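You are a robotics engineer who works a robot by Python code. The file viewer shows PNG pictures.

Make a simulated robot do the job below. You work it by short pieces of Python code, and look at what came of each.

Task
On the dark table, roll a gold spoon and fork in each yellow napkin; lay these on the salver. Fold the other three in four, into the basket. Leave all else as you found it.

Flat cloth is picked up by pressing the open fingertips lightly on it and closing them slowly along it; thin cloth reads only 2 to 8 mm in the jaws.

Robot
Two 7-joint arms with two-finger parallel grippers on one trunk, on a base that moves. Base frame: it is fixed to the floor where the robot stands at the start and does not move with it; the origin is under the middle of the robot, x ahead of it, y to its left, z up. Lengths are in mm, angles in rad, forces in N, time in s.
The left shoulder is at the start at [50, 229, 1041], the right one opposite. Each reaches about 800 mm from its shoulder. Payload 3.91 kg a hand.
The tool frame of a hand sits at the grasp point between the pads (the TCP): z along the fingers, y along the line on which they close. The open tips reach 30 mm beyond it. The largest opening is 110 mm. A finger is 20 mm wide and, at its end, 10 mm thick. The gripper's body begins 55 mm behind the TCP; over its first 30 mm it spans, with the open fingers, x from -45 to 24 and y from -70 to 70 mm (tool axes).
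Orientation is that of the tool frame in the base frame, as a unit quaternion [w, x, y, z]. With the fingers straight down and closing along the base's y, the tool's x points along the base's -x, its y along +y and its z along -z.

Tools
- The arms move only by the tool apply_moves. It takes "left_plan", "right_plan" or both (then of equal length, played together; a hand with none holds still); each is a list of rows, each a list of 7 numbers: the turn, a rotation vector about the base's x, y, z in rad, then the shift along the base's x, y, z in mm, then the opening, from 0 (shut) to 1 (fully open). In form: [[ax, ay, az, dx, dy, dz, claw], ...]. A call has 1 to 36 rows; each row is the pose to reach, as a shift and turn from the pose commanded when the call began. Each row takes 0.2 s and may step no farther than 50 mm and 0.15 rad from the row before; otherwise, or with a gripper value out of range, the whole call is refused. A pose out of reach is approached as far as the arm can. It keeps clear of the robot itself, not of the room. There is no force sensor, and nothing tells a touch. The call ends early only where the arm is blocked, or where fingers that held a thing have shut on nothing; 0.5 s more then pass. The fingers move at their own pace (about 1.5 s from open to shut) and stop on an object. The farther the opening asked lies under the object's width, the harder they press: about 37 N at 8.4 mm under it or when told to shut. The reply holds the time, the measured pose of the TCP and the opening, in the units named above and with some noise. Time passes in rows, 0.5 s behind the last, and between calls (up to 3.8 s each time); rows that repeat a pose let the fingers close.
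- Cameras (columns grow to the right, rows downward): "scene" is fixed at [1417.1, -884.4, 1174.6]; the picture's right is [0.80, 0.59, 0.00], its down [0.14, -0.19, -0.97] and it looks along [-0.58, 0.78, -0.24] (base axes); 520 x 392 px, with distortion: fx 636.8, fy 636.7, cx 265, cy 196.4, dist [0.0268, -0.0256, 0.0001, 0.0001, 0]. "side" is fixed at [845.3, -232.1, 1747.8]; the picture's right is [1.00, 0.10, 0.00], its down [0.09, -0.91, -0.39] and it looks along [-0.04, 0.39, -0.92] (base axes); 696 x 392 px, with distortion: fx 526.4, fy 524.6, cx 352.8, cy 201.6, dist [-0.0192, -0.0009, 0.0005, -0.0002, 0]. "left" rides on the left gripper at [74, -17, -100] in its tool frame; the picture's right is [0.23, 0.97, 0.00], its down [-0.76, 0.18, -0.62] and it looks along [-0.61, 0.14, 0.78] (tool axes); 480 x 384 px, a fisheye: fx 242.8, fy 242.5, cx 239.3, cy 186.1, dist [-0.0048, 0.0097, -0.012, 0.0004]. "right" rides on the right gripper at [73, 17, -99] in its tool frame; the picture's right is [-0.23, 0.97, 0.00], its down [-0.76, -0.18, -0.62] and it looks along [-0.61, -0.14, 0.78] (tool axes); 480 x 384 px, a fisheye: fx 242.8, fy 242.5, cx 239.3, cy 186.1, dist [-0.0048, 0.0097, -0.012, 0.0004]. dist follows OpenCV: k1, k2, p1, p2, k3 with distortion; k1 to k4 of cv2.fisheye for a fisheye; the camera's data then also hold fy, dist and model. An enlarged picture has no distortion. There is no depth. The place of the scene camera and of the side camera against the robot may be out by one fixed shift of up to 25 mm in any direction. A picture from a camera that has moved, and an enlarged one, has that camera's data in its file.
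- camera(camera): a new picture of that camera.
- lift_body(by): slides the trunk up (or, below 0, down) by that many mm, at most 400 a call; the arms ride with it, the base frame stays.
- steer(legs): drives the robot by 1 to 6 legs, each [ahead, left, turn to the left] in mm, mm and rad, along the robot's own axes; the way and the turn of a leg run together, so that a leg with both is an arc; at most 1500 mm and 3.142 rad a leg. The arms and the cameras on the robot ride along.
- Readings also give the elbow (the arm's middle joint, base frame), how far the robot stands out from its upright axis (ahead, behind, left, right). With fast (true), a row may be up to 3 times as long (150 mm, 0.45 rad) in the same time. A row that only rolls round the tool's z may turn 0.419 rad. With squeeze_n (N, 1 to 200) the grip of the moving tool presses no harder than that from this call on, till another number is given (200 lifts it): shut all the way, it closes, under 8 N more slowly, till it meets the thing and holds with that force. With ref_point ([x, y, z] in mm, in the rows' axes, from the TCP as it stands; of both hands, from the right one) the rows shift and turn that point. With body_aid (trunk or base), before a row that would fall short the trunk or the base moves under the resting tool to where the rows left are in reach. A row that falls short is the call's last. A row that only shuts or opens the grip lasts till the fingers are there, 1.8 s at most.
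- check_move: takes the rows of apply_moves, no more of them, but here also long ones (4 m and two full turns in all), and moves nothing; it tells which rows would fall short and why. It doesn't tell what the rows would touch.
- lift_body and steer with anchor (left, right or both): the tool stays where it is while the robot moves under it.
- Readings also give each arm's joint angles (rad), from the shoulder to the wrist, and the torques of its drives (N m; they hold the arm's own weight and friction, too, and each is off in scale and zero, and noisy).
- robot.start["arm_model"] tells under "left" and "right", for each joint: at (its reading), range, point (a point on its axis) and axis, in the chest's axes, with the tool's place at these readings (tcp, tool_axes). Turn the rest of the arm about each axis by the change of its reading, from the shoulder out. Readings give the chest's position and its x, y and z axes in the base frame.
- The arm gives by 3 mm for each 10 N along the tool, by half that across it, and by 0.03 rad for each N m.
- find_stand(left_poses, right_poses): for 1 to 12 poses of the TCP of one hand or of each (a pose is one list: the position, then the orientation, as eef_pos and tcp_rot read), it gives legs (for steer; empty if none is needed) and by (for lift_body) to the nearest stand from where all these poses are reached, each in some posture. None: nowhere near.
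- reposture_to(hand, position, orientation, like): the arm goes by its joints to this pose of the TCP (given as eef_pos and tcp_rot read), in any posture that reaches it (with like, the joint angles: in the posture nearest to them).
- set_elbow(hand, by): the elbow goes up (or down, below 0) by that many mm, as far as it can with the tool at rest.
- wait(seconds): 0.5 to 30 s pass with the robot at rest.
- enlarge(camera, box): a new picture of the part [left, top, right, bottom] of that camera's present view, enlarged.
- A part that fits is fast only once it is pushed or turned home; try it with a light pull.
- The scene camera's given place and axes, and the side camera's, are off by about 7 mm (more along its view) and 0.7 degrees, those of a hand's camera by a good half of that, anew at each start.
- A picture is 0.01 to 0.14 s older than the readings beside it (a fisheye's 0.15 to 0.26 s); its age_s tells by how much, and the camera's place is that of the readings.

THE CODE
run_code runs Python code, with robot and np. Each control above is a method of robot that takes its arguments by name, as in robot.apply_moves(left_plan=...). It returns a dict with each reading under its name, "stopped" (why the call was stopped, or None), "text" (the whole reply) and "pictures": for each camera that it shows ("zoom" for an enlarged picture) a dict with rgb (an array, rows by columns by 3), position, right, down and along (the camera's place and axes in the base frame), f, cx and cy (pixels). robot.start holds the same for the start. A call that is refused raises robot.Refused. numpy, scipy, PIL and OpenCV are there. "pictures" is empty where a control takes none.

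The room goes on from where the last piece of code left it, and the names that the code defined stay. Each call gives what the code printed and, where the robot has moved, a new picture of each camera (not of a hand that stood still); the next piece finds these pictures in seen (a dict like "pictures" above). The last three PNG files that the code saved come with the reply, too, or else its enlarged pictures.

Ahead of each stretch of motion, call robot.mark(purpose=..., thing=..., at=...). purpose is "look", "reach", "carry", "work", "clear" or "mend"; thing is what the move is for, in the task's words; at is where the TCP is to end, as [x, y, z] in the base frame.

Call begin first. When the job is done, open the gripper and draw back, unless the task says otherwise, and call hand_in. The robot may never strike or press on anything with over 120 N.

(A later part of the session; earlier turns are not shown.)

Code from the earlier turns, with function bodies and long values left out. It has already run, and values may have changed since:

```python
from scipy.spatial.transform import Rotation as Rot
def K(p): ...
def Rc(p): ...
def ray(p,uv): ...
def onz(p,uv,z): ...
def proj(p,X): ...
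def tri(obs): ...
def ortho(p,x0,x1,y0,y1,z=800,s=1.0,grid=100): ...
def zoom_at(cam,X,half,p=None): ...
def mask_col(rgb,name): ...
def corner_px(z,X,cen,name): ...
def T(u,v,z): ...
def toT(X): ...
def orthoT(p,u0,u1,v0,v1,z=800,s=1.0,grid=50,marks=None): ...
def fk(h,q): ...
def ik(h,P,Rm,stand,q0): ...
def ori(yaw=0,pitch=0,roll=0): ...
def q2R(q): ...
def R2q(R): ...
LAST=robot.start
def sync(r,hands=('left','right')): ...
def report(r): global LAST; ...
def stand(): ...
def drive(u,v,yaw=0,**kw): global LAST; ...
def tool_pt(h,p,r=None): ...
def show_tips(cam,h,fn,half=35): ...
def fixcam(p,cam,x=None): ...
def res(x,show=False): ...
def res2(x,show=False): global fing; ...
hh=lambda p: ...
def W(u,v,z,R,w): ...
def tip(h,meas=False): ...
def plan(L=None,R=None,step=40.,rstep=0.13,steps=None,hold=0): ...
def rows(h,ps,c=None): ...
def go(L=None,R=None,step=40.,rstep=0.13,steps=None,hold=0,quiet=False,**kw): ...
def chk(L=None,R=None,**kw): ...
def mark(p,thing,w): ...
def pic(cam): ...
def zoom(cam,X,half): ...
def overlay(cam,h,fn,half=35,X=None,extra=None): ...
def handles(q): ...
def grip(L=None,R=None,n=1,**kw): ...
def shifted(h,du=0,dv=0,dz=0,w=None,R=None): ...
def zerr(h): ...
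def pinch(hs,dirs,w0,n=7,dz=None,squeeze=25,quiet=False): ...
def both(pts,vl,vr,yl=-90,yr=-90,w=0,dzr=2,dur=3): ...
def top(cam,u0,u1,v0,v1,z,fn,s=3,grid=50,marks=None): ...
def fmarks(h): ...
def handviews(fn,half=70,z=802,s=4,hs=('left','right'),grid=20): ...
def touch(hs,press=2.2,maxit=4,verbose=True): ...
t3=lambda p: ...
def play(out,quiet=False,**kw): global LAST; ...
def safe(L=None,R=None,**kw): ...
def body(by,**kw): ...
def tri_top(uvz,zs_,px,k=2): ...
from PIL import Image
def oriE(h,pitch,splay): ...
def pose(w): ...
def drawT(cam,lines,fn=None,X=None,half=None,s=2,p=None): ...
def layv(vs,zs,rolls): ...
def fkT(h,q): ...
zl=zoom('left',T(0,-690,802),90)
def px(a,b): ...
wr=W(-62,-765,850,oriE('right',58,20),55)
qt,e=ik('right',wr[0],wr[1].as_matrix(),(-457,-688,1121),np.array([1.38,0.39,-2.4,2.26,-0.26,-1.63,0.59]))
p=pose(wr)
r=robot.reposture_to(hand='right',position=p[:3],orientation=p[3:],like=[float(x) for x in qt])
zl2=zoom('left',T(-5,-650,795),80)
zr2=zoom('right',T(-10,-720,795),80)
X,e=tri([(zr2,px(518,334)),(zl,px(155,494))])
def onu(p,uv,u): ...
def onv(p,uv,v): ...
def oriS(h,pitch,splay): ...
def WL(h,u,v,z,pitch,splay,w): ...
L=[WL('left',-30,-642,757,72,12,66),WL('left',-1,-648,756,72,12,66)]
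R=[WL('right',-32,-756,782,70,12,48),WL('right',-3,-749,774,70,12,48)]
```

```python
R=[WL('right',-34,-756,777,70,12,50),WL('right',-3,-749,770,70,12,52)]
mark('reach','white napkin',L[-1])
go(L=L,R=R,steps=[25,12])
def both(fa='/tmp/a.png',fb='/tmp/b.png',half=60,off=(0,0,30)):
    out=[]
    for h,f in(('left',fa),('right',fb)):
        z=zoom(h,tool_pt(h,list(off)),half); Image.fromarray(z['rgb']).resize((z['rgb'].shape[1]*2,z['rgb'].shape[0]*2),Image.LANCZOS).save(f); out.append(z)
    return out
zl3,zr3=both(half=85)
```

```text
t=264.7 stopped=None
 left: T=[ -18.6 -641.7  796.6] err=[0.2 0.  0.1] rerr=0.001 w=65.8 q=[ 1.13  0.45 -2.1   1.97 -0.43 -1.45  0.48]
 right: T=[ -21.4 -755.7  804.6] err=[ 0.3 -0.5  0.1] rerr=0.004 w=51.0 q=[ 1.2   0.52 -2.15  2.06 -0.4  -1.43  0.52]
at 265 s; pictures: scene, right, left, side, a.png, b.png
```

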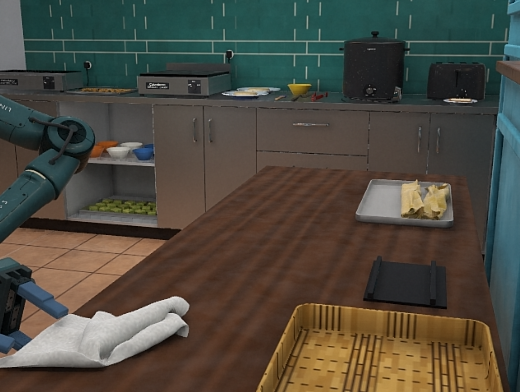

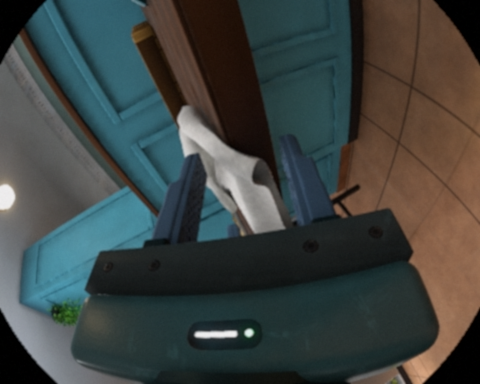

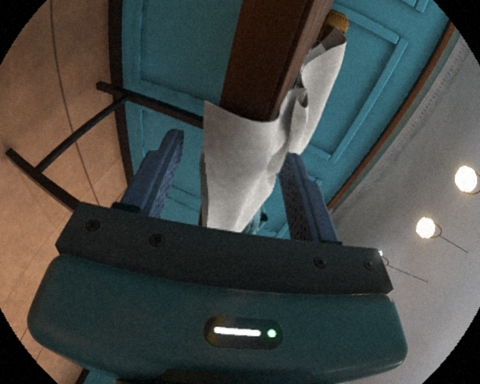

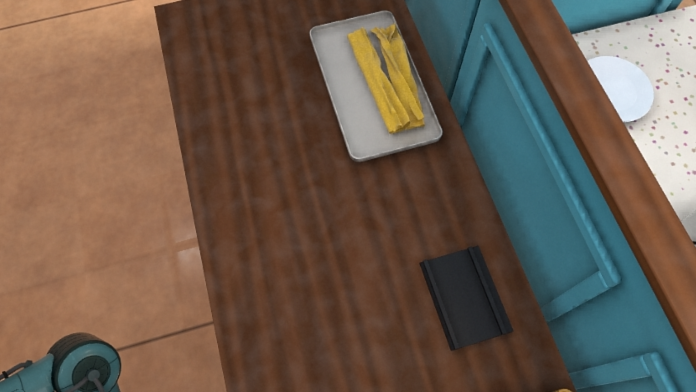

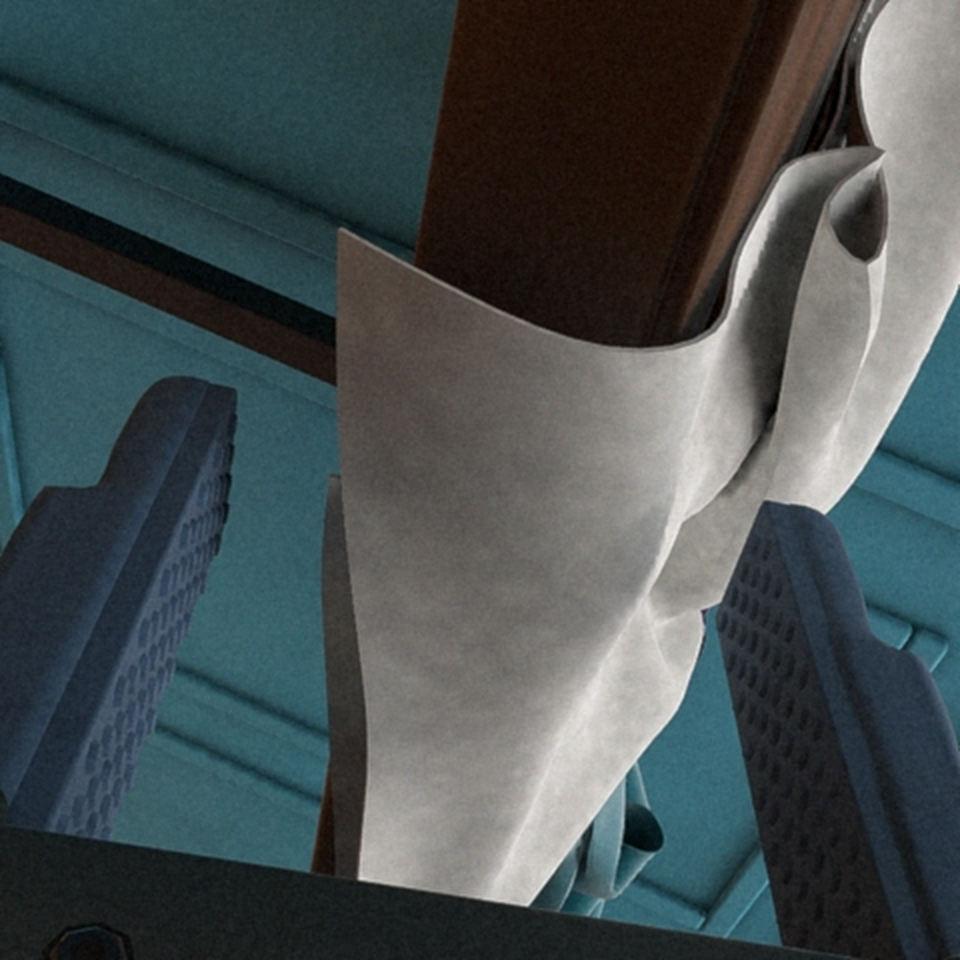

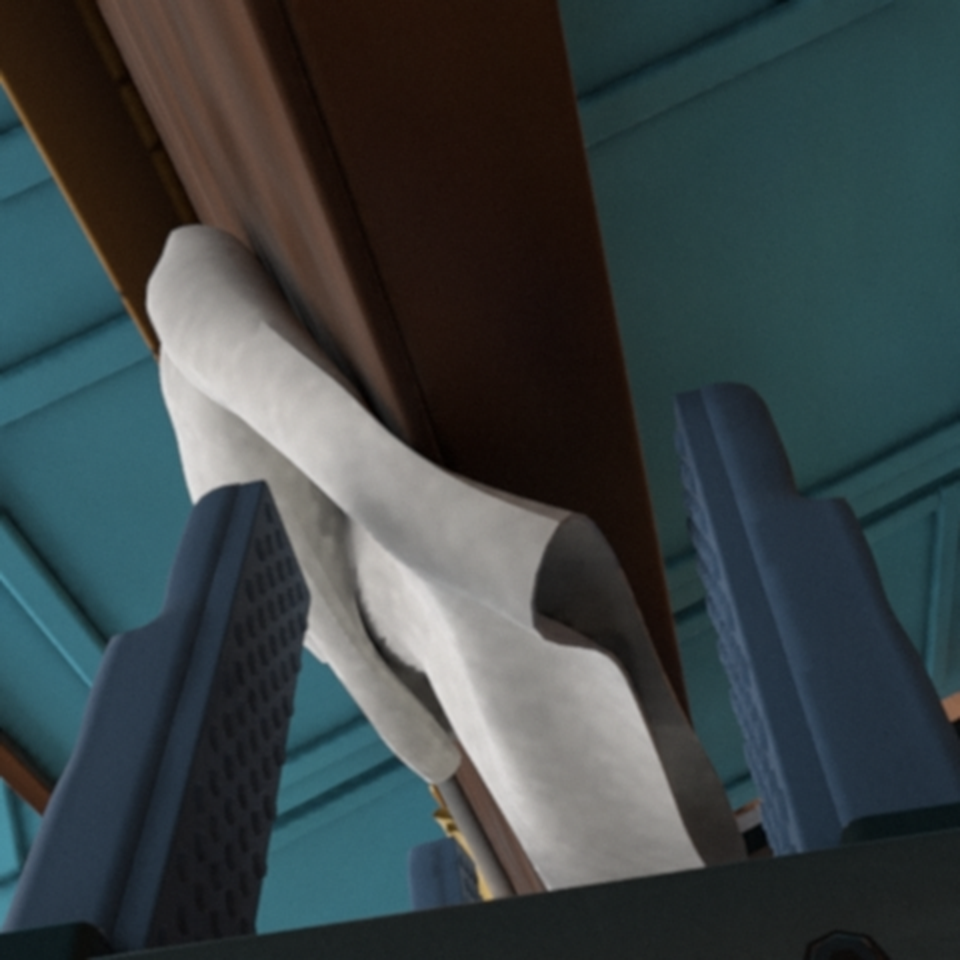

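```python
X,e=tri([(zl,px(745,364)),(zl2,px(331,235)),(zl3,px(338,228))]); print('A',toT(X).round(1),e)
X,e=tri([(zl2,px(331,235)),(zl3,px(338,228))]); print('A',toT(X).round(1),e)
X,e=tri([(zl,px(653,378)),(zl2,px(341,420)),(zl3,px(329,477))]); print('B',toT(X).round(1),e)
X,e=tri([(zl2,px(341,420)),(zl3,px(329,477))]); print('B',toT(X).round(1),e)
for h,z in(('left',zl3),('right',zr3)):
    w=LAST[h+'_grip_width']/2
    for a in(10,-10):
        for b in(w,-w):
            P=tool_pt(h,[a,b,30]); print(h,toT(P).round(1),((proj(z,P)[0]+.5)*2).round())
X,e=tri([(zr2,px(518,334)),(zr3,px(572,514))]); print('M',toT(X).round(1),e)
for u in(0,3,6):
    print(u,'L top',onu(zl3,px(695,200),u).round(1),'bot',onu(zl3,px(423,200),u).round(1),'| R top',onu(zr3,px(335,200),u).round(1),'bot',onu(zr3,px(596,200),u).round(1))
```

```text
A [  -7.7 -606.4  768. ] [1.87 1.14 0.78]
A [  -3.5 -608.6  766.9] [0.2 0.2]
B [ -11.3 -633.9  772. ] [1.85 1.12 0.74]
B [  -9.7 -634.5  772.1] [0.22 0.22]
left [  21.5 -638.2  818.2] [758. 502.]
left [   1.1 -638.2  755.6] [246. 394.]
left [  17.6 -657.8  819.4] [708. 624.]
left [  -2.8 -657.7  756.9] [232. 532.]
right [  -0.6 -759.2  769.8] [665. 403.]
right [  16.9 -759.2  817.7] [272. 485.]
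right [  -4.6 -739.6  771.3] [684. 535.]
right [  13.  -739.7  819.2] [319. 606.]
M [ -16.3 -765.3  789.6] [0.41 0.41]
0 L top [   0.  -593.8  799.5] bot [   0.  -604.3  774.1] | R top [   0.  -800.8  800.5] bot [   0.  -789.   774.3]
3 L top [   3.  -595.3  799.2] bot [   3.  -606.1  773.1] | R top [   3.  -799.1  800.1] bot [   3.  -787.   773.1]
6 L top [   6.  -596.7  798.9] bot [   6.  -607.8  772.1] | R top [   6.  -797.5  799.6] bot [   6.  -785.   771.9]
at 265 s; pictures: none, as the robot has not moved
```

```python
L=[WL('left',u,-648,z,72,12,w) for u,z,w in((-1,768,60),(-7,775,52),(-14,784,43),(-17,796,32),(-9,799,26))]
R=[WL('right',u,-751,z,70,12,w) for u,z,w in((-2,779,42),(-2,785,33),(-2,791,23),(-2,796,12),(-2,799,0))]
mark('reach','white napkin',L[-1])
go(L=L,R=R,step=9,hold=1,squeeze_n=30)
zl3,zr3=both(half=70)
```

```text
t=266.4 stopped=None
 left: T=[ -32.9 -641.5  821.1] err=[0.  0.3 0.7] rerr=0.003 w=26.2 q=[ 1.16  0.46 -2.1   2.08 -0.4  -1.51  0.44]
 right: T=[ -28.6 -756.9  812.4] err=[1.  0.4 3.4] rerr=0.012 w=2.2 q=[ 1.21  0.52 -2.17  2.09 -0.41 -1.46  0.52]
at 266 s; pictures: scene, right, left, side, a.png, b.png
```

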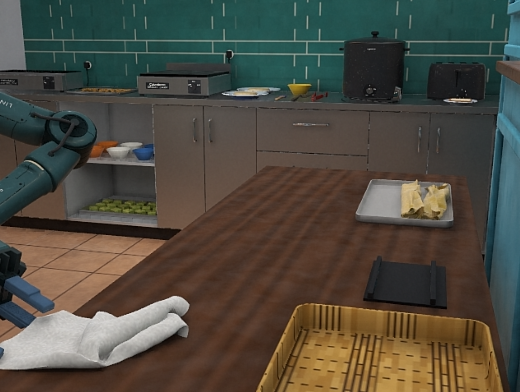

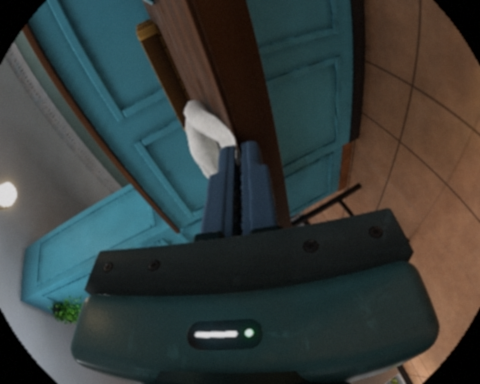

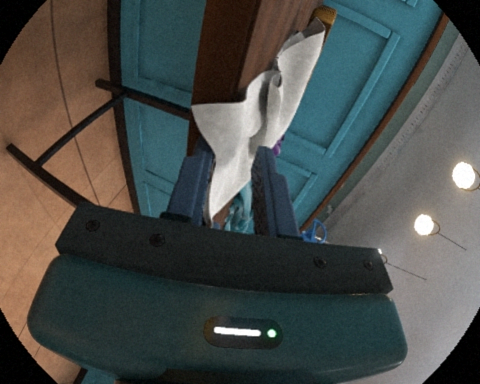

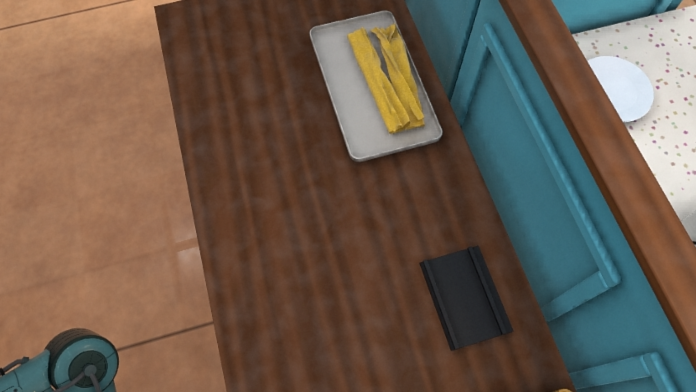

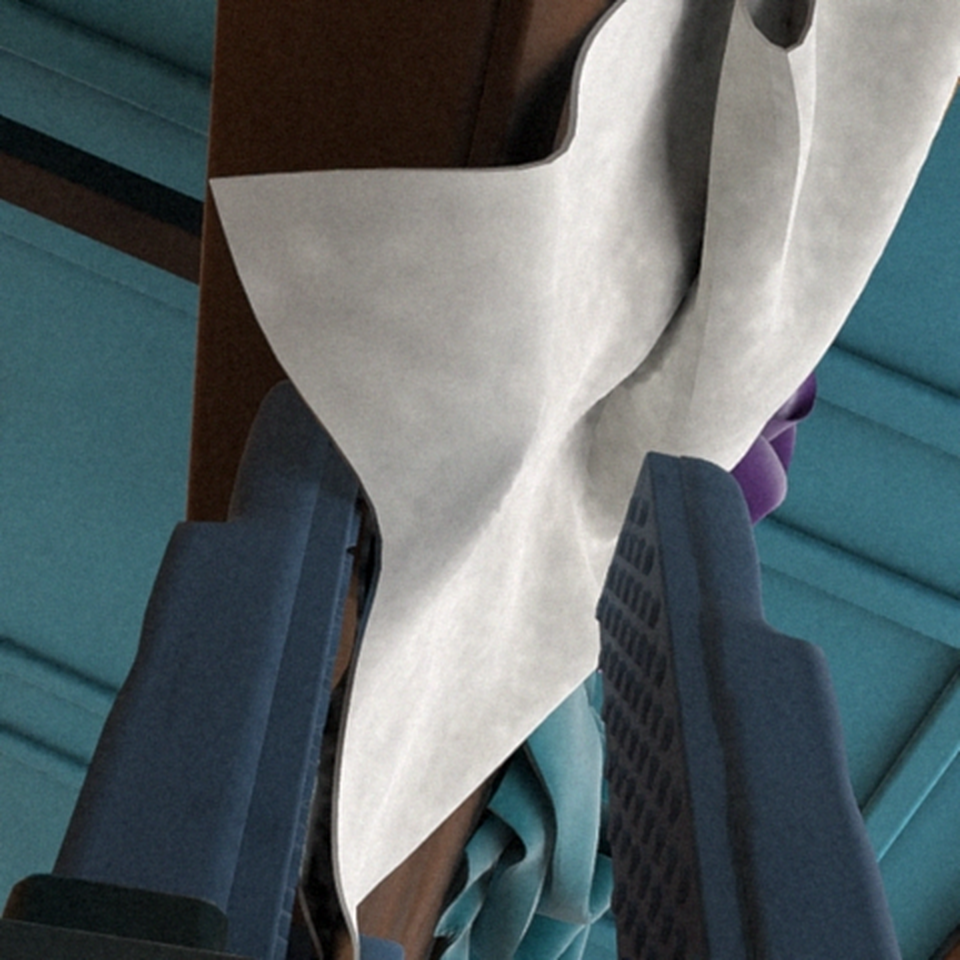

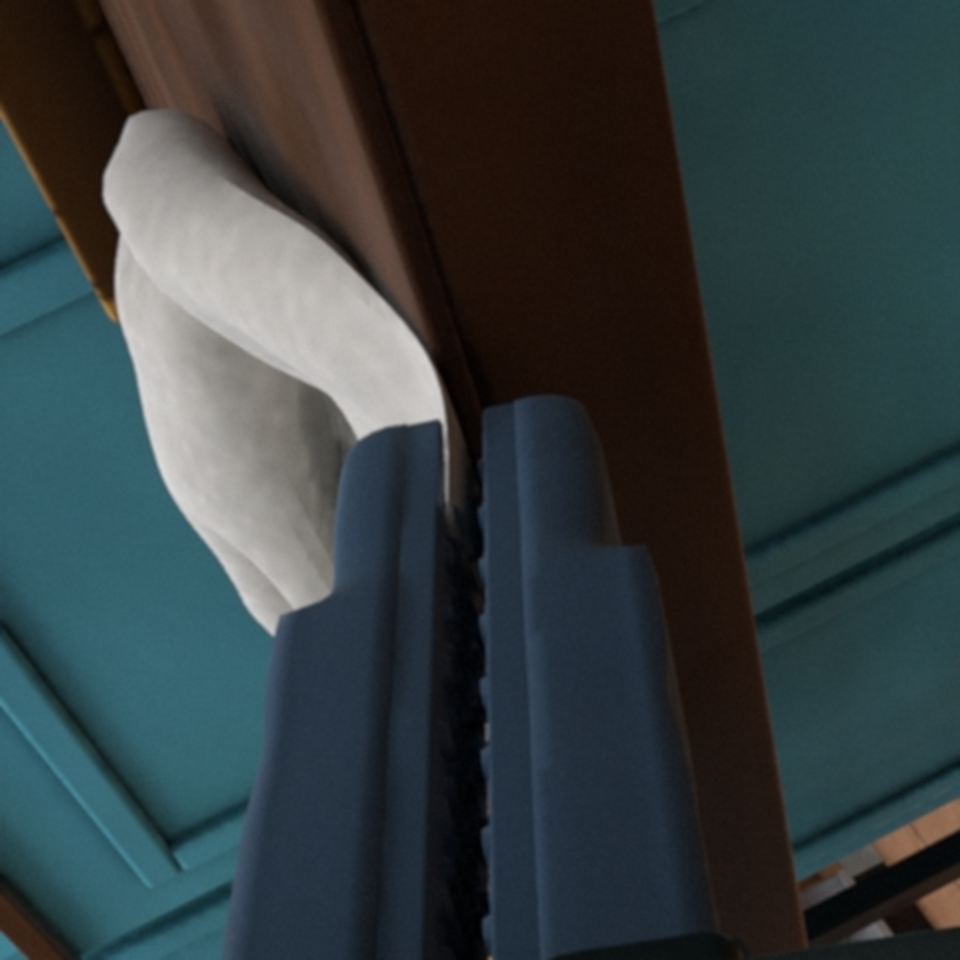

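```python
z=zoom('left',tool_pt('left',[0,-13 if toT(tool_pt('left',[0,-13,22]))[2]<toT(tool_pt('left',[0,13,22]))[2] else 13,20]),32)
im=np.clip((z['rgb']/255.)**0.6*255,0,255).astype(np.uint8); Image.fromarray(im).resize((960,960),Image.LANCZOS).save('/tmp/a.png')
drawT('scene',[],'/tmp/b.png',T(0,-660,805),45)
```

```text
at 266 s; pictures: a.png, b.png
```

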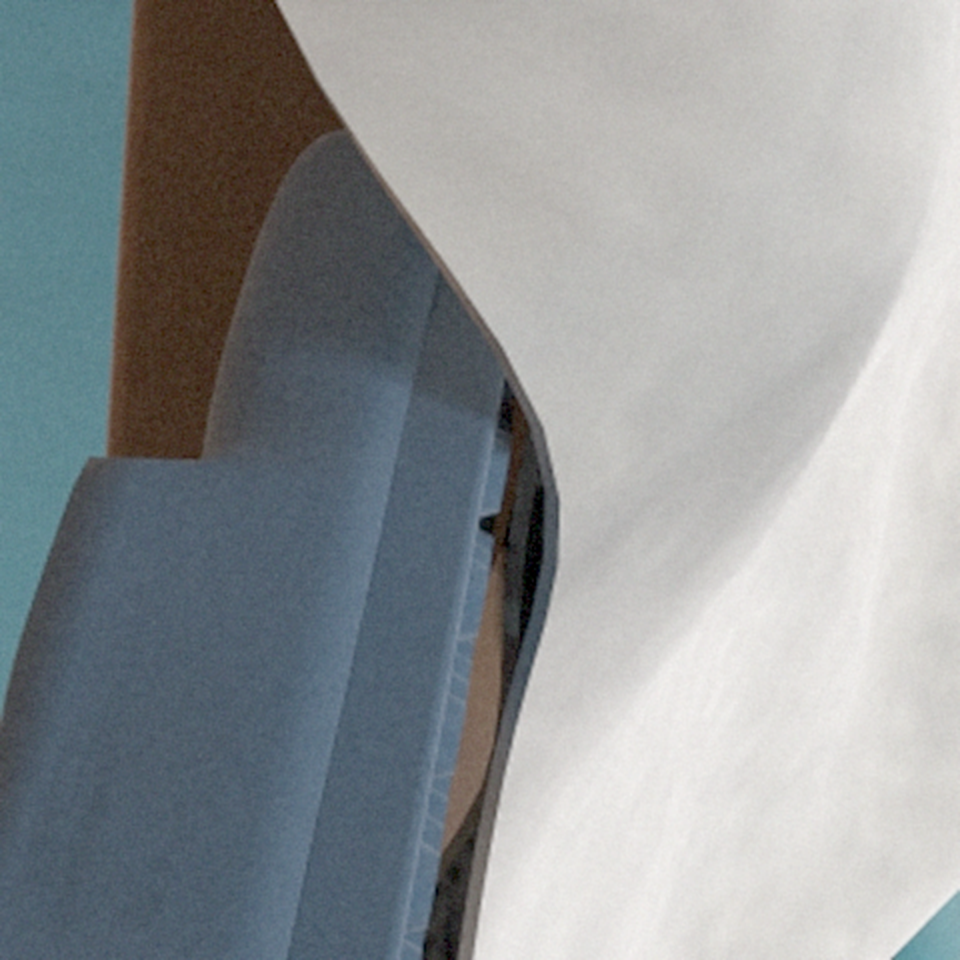

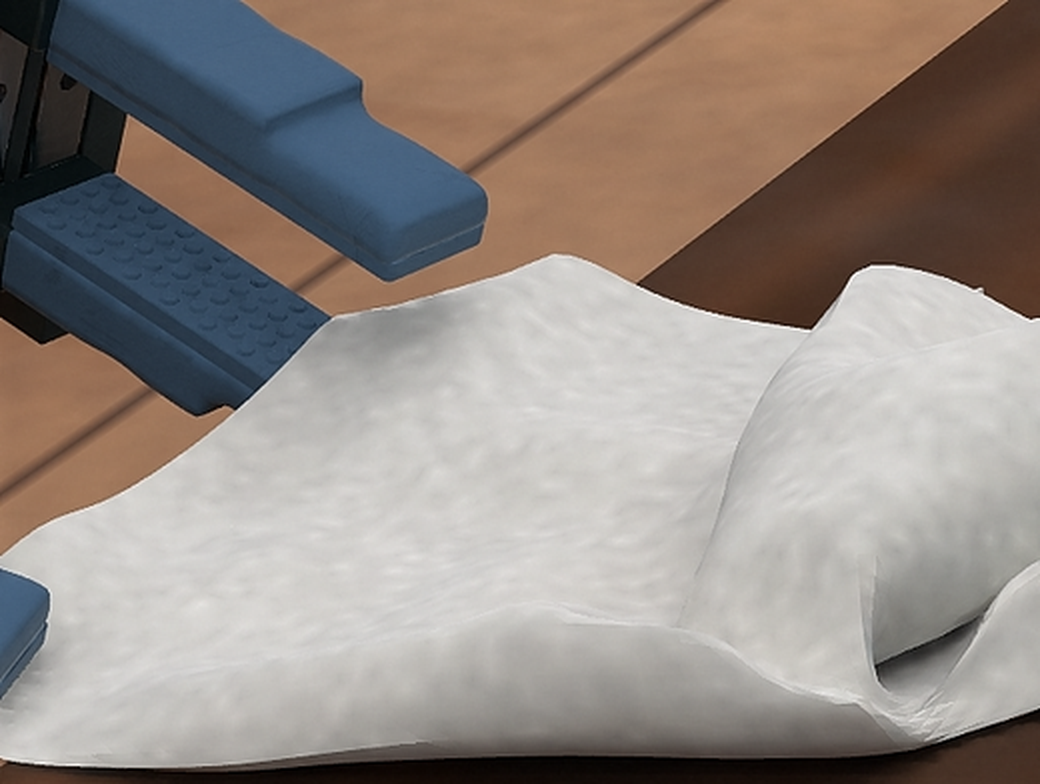

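```python
L=[WL('left',-8,-648,801,72,12,12),WL('left',-8,-648,803,72,12,0)]
R=[shifted('right',dz=2),shifted('right',dz=4)]
go(L=L,R=R,step=9,hold=2,squeeze_n=30)
assert 1.2<LAST['left_grip_width']<6
def pair(u,vc,z,pitch,sep,splay=12,w=0,dul=0):
    return W(u+dul,vc+sep/2,z,oriS('left',pitch,splay),w),W(u,vc-sep/2,z,oriS('right',pitch,splay),w)
P=[pair(-4,-699.5,835,70,103,dul=-5),pair(30,-696,960,56,103,dul=-3),pair(75,-692,1125,42,103,dul=-2)]
L=[p[0] for p in P]; R=[p[1] for p in P]
mark('carry','white napkin',R[-1])
safe(L=L,R=R,steps=[16,30,34])
drawT('scene',[],'/tmp/a.png',T(75,-690,980),130)
```

```text
t=267.4 stopped=None
 left: T=[ -35.4 -641.9  814.9] err=[ 0.5 -0.1  2.8] rerr=0.010 w=2.2 q=[ 1.14  0.46 -2.1   2.06 -0.44 -1.52  0.45]
 right: T=[ -28.6 -756.9  814.5] err=[1.  0.3 1.5] rerr=0.007 w=2.1 q=[ 1.22  0.53 -2.16  2.1  -0.4  -1.46  0.51]
t=271.0 stopped=None
 left: T=[  54.7 -634.3 1147. ] err=[ 1.4 -0.1  0.2] rerr=0.004 w=2.1 q=[ 1.88  0.55 -1.4   1.87  1.26 -1.41 -0.29]
 right: T=[  56.6 -750.3 1146.9] err=[ 1.3 -0.6  0.1] rerr=0.004 w=2.1 q=[ 1.99  0.59 -1.54  1.88  1.34 -1.31 -0.29]
at 271 s; pictures: scene, right, left, side, a.png
```

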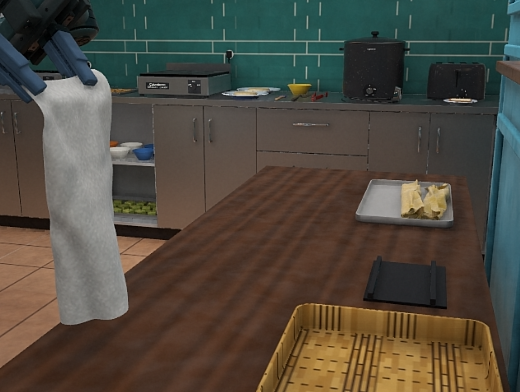

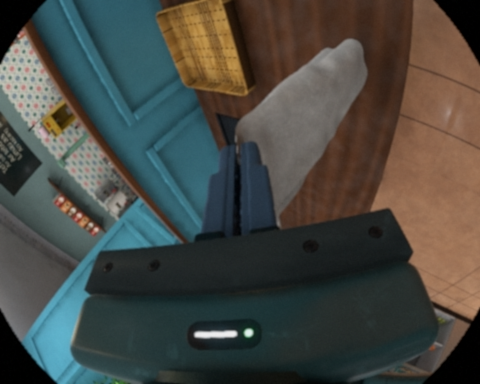

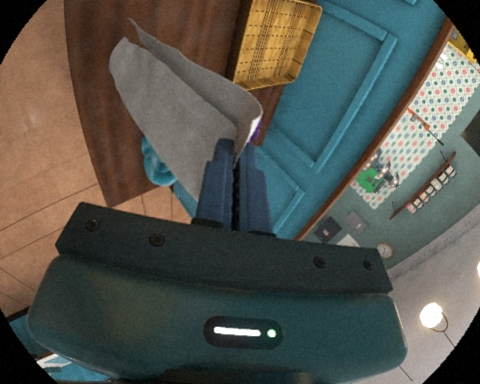

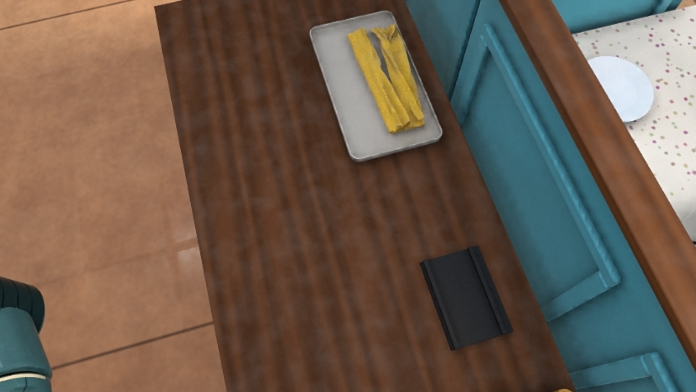

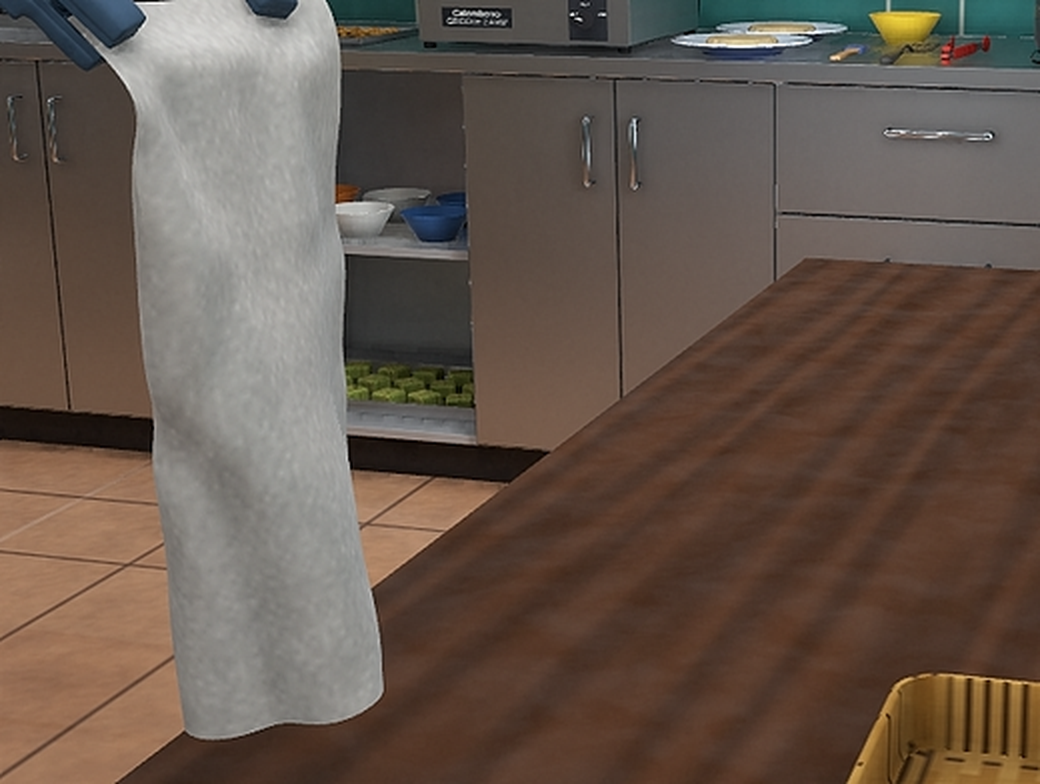

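```python
zl=fixcam(robot.enlarge(camera='left',box=[90,0,330,170])['pictures']['zoom'],'left'); zr=fixcam(robot.enlarge(camera='right',box=[145,0,385,170])['pictures']['zoom'],'right')
for z,f in((zl,'a'),(zr,'b')): Image.fromarray(z['rgb']).resize((z['rgb'].shape[1]*2,z['rgb'].shape[0]*2),Image.LANCZOS).save(f'/tmp/{f}.png')
a=np.array(top('left',280,620,-860,-520,840,None,s=2,grid=40)); b=np.array(top('right',280,620,-860,-520,840,None,s=2,grid=40)); Image.fromarray(np.hstack([a,b])).save('/tmp/c.png')
```

```text
at 273 s; pictures: a.png, b.png, c.png
```

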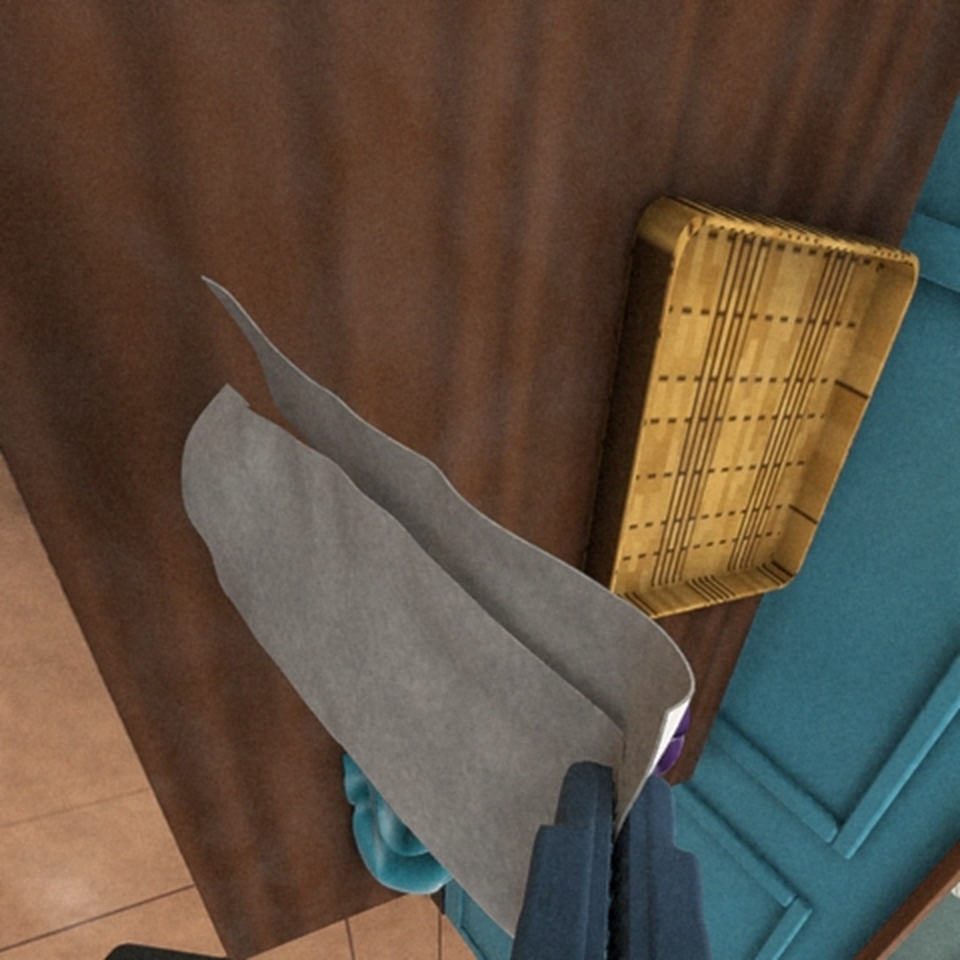

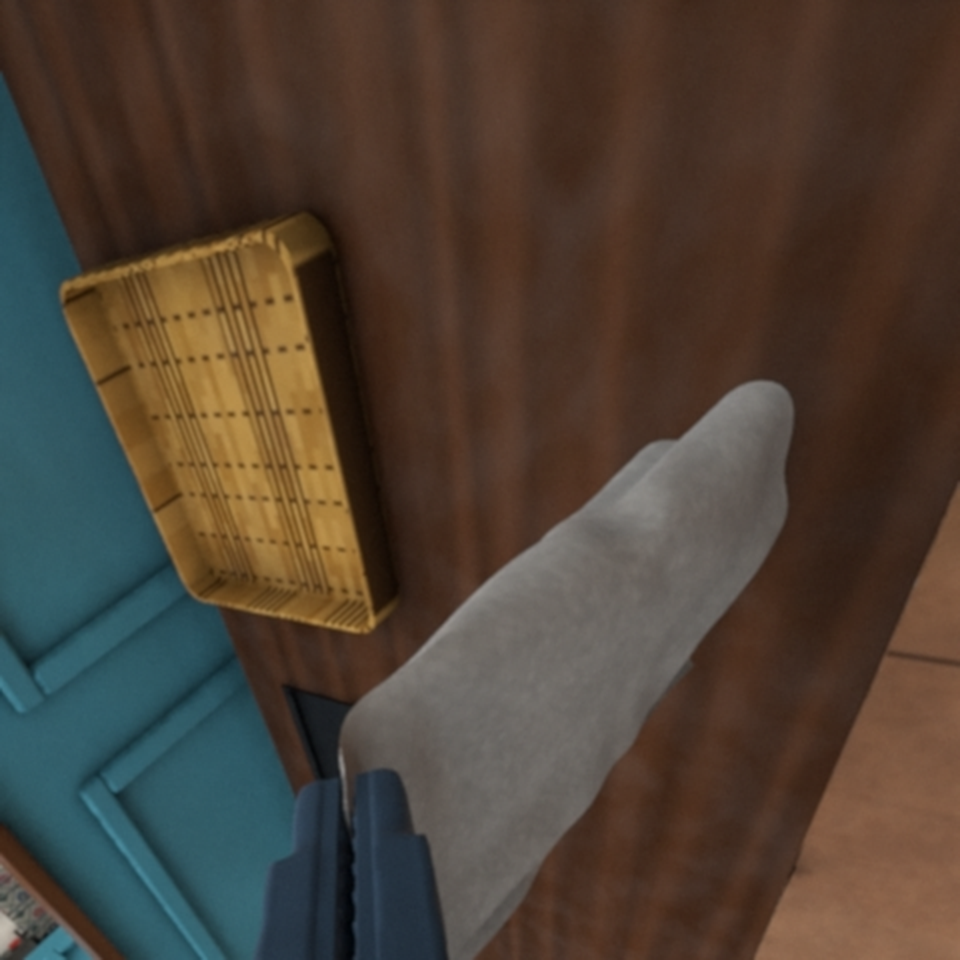

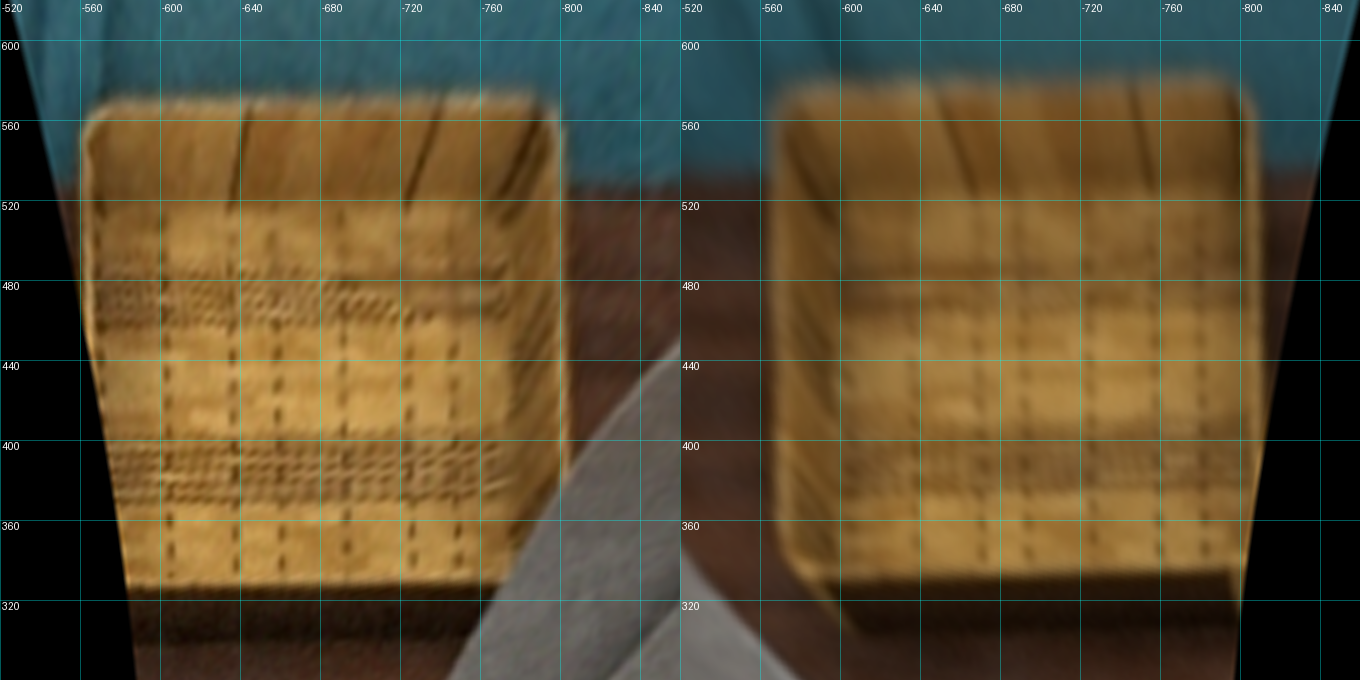

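```python
ps=pic('scene')
X,e=tri([(zl,px(202,277)),(ps,(128.3,310))]); print('D',toT(X).round(1),e)
X,e=tri([(zr,px(770,381)),(ps,(62,322))]); print("M'",toT(X).round(1),e)
print('C',toT(np.array(onz(zl,px(227,383),848)).reshape(-1)[:3]).round())
robot.mark(purpose='carry',thing='white napkin',at=[float(x) for x in T(310,-750,1147)])
drive(-205,-688)
print(tip('left'),tip('right'))
drawT('scene',[],'/tmp/a.png',T(330,-690,960),150)
```

```text
D [  95.4 -617.   820.7] [3.65 3.65]
M' [  77.2 -740.8  857.6] [1.08 1.08]
C [  86. -646.  848.]
t=275.1 stopped=None
 left: T=[ 300.9 -636.8 1146.1] err=[0. 0. 0.] rerr=0.000 w=2.1 q=[ 1.88  0.55 -1.4   1.87  1.26 -1.41 -0.29]
 right: T=[ 302.8 -752.9 1146.3] err=[0. 0. 0.] rerr=0.000 w=2.1 q=[ 1.99  0.59 -1.54  1.88  1.34 -1.31 -0.29]
stand (array([-207.38, -686.63]), np.float64(0.09431464244226714))
[ 320.65 -643.2  1124.4 ] [ 322.48 -746.68 1124.51]
at 275 s; pictures: scene, right, left, side, a.png
```

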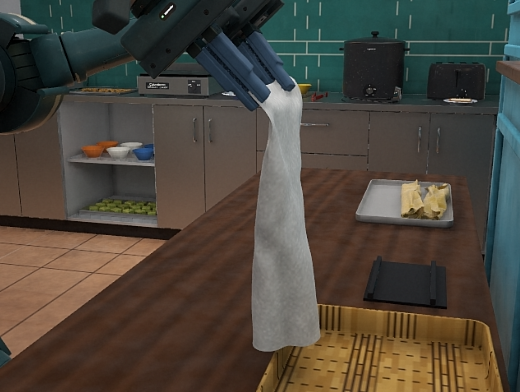

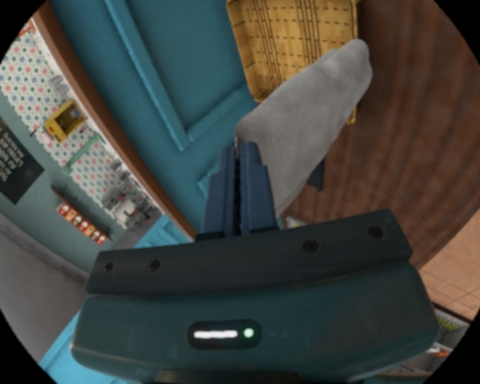

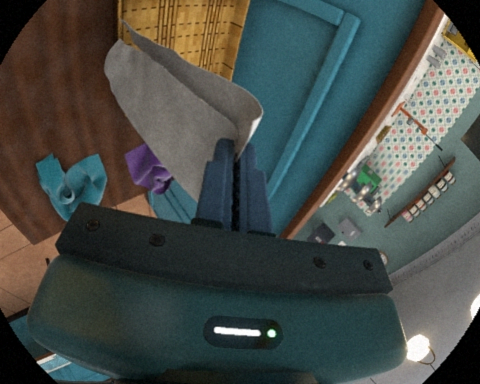

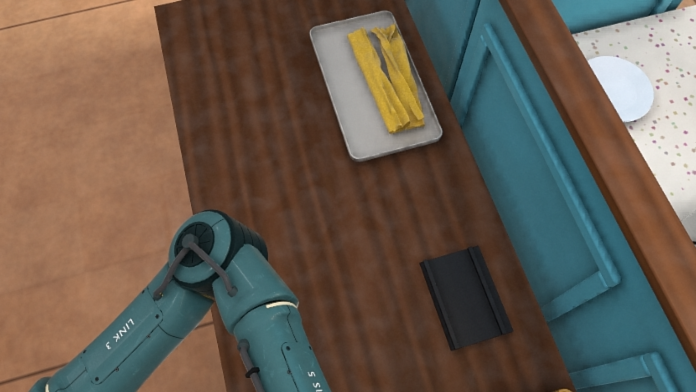

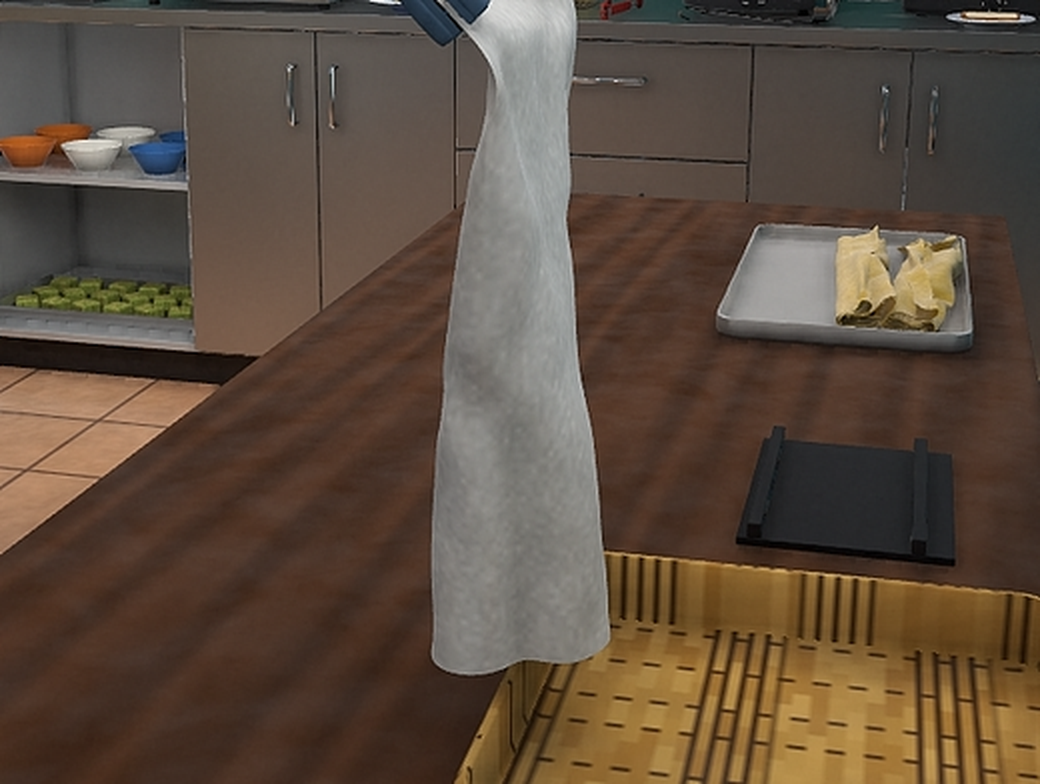

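```python
P=[pair(u,-699,z,42,103,dul=-2) for u,z in((352,1090),(395,1070),(452,1052),(490,1008),(520,960),(528,932))]
L=[p[0] for p in P]; R=[p[1] for p in P]
mark('work','white napkin',R[-1])
safe(L=L,R=R,step=20)
drawT('scene',[],'/tmp/a.png',T(470,-690,850),130)
a=np.array(top('left',300,600,-840,-540,806,None,s=2,grid=20)); b=np.array(top('right',300,600,-840,-540,806,None,s=2,grid=20)); Image.fromarray(np.hstack([a,b])).save('/tmp/c.png')
```

```text
t=279.7 stopped=None
 left: T=[ 505.2 -640.7  954.7] err=[-1.2  0.6  0.9] rerr=0.004 w=2.1 q=[ 1.49  0.22 -1.52  0.98  1.1  -0.88 -0.75]
 right: T=[ 507.2 -756.2  955. ] err=[-1.2  0.5  1.2] rerr=0.005 w=2.1 q=[ 1.55  0.27 -1.65  1.    1.21 -0.82 -0.75]
at 280 s; pictures: scene, right, left, side, a.png, c.png
```

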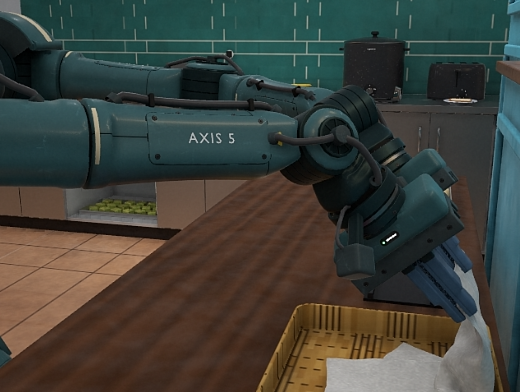

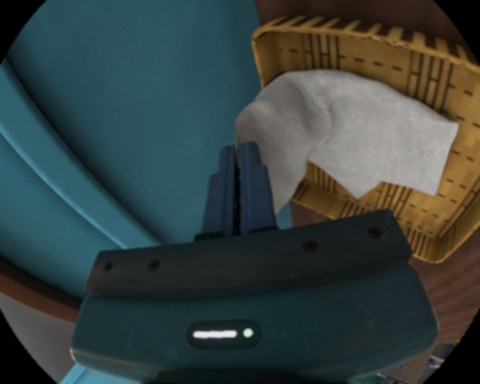

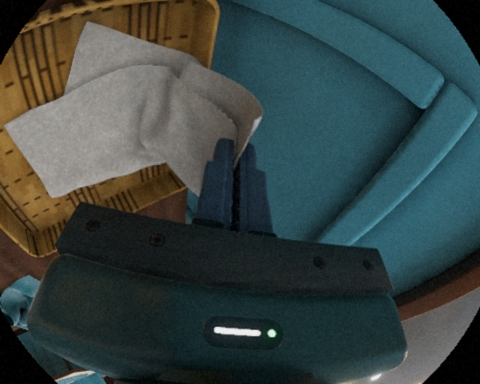

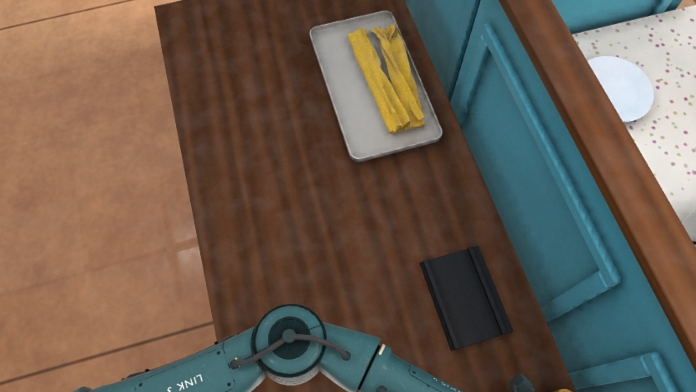

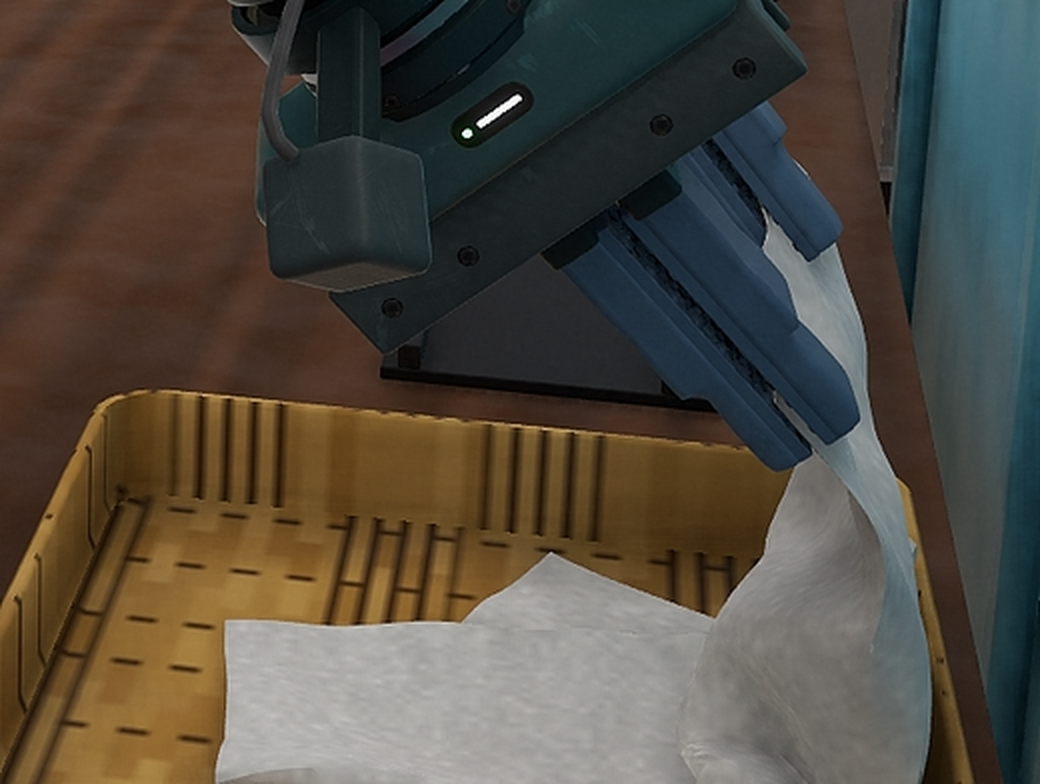

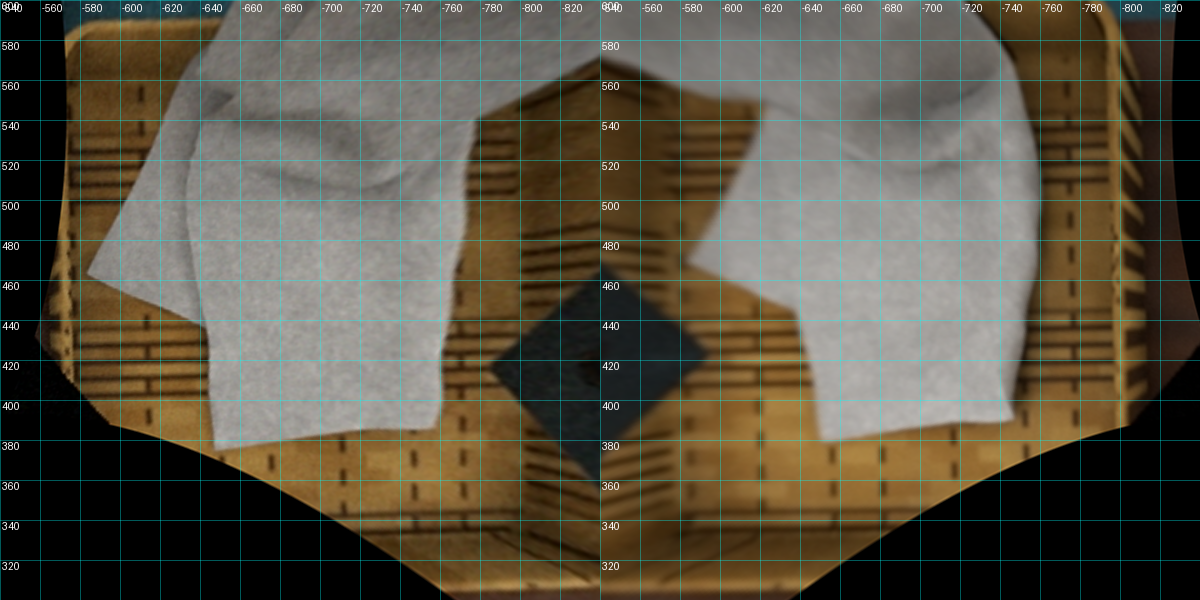

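```python
P=[pair(u,-699,z,42,s,dul=-2) for u,z,s in((490,1010,104),(420,1095,106),(340,1132,107),(235,1120,107))]
L=[p[0] for p in P]; R=[p[1] for p in P]
mark('mend','white napkin',R[-1])
safe(L=L,R=R,step=32)
drawT('scene',[],'/tmp/a.png',T(240,-690,980),150)
zl=fixcam(robot.enlarge(camera='left',box=[90,0,330,240])['pictures']['zoom'],'left'); Image.fromarray(zl['rgb']).resize((960,960),Image.LANCZOS).save('/tmp/b.png')
```

```text
t=282.7 stopped=None
 left: T=[ 212.  -640.6 1142.6] err=[-1.4 -1.3  0.8] rerr=0.008 w=2.1 q=[ 1.94  0.59 -1.36  2.16  1.33 -1.52 -0.05]
 right: T=[ 214.  -757.4 1143.5] err=[-1.4  1.4  1.7] rerr=0.003 w=2.1 q=[ 2.06  0.67 -1.48  2.18  1.39 -1.41 -0.07]
at 283 s; pictures: scene, right, left, side, a.png, b.png
```

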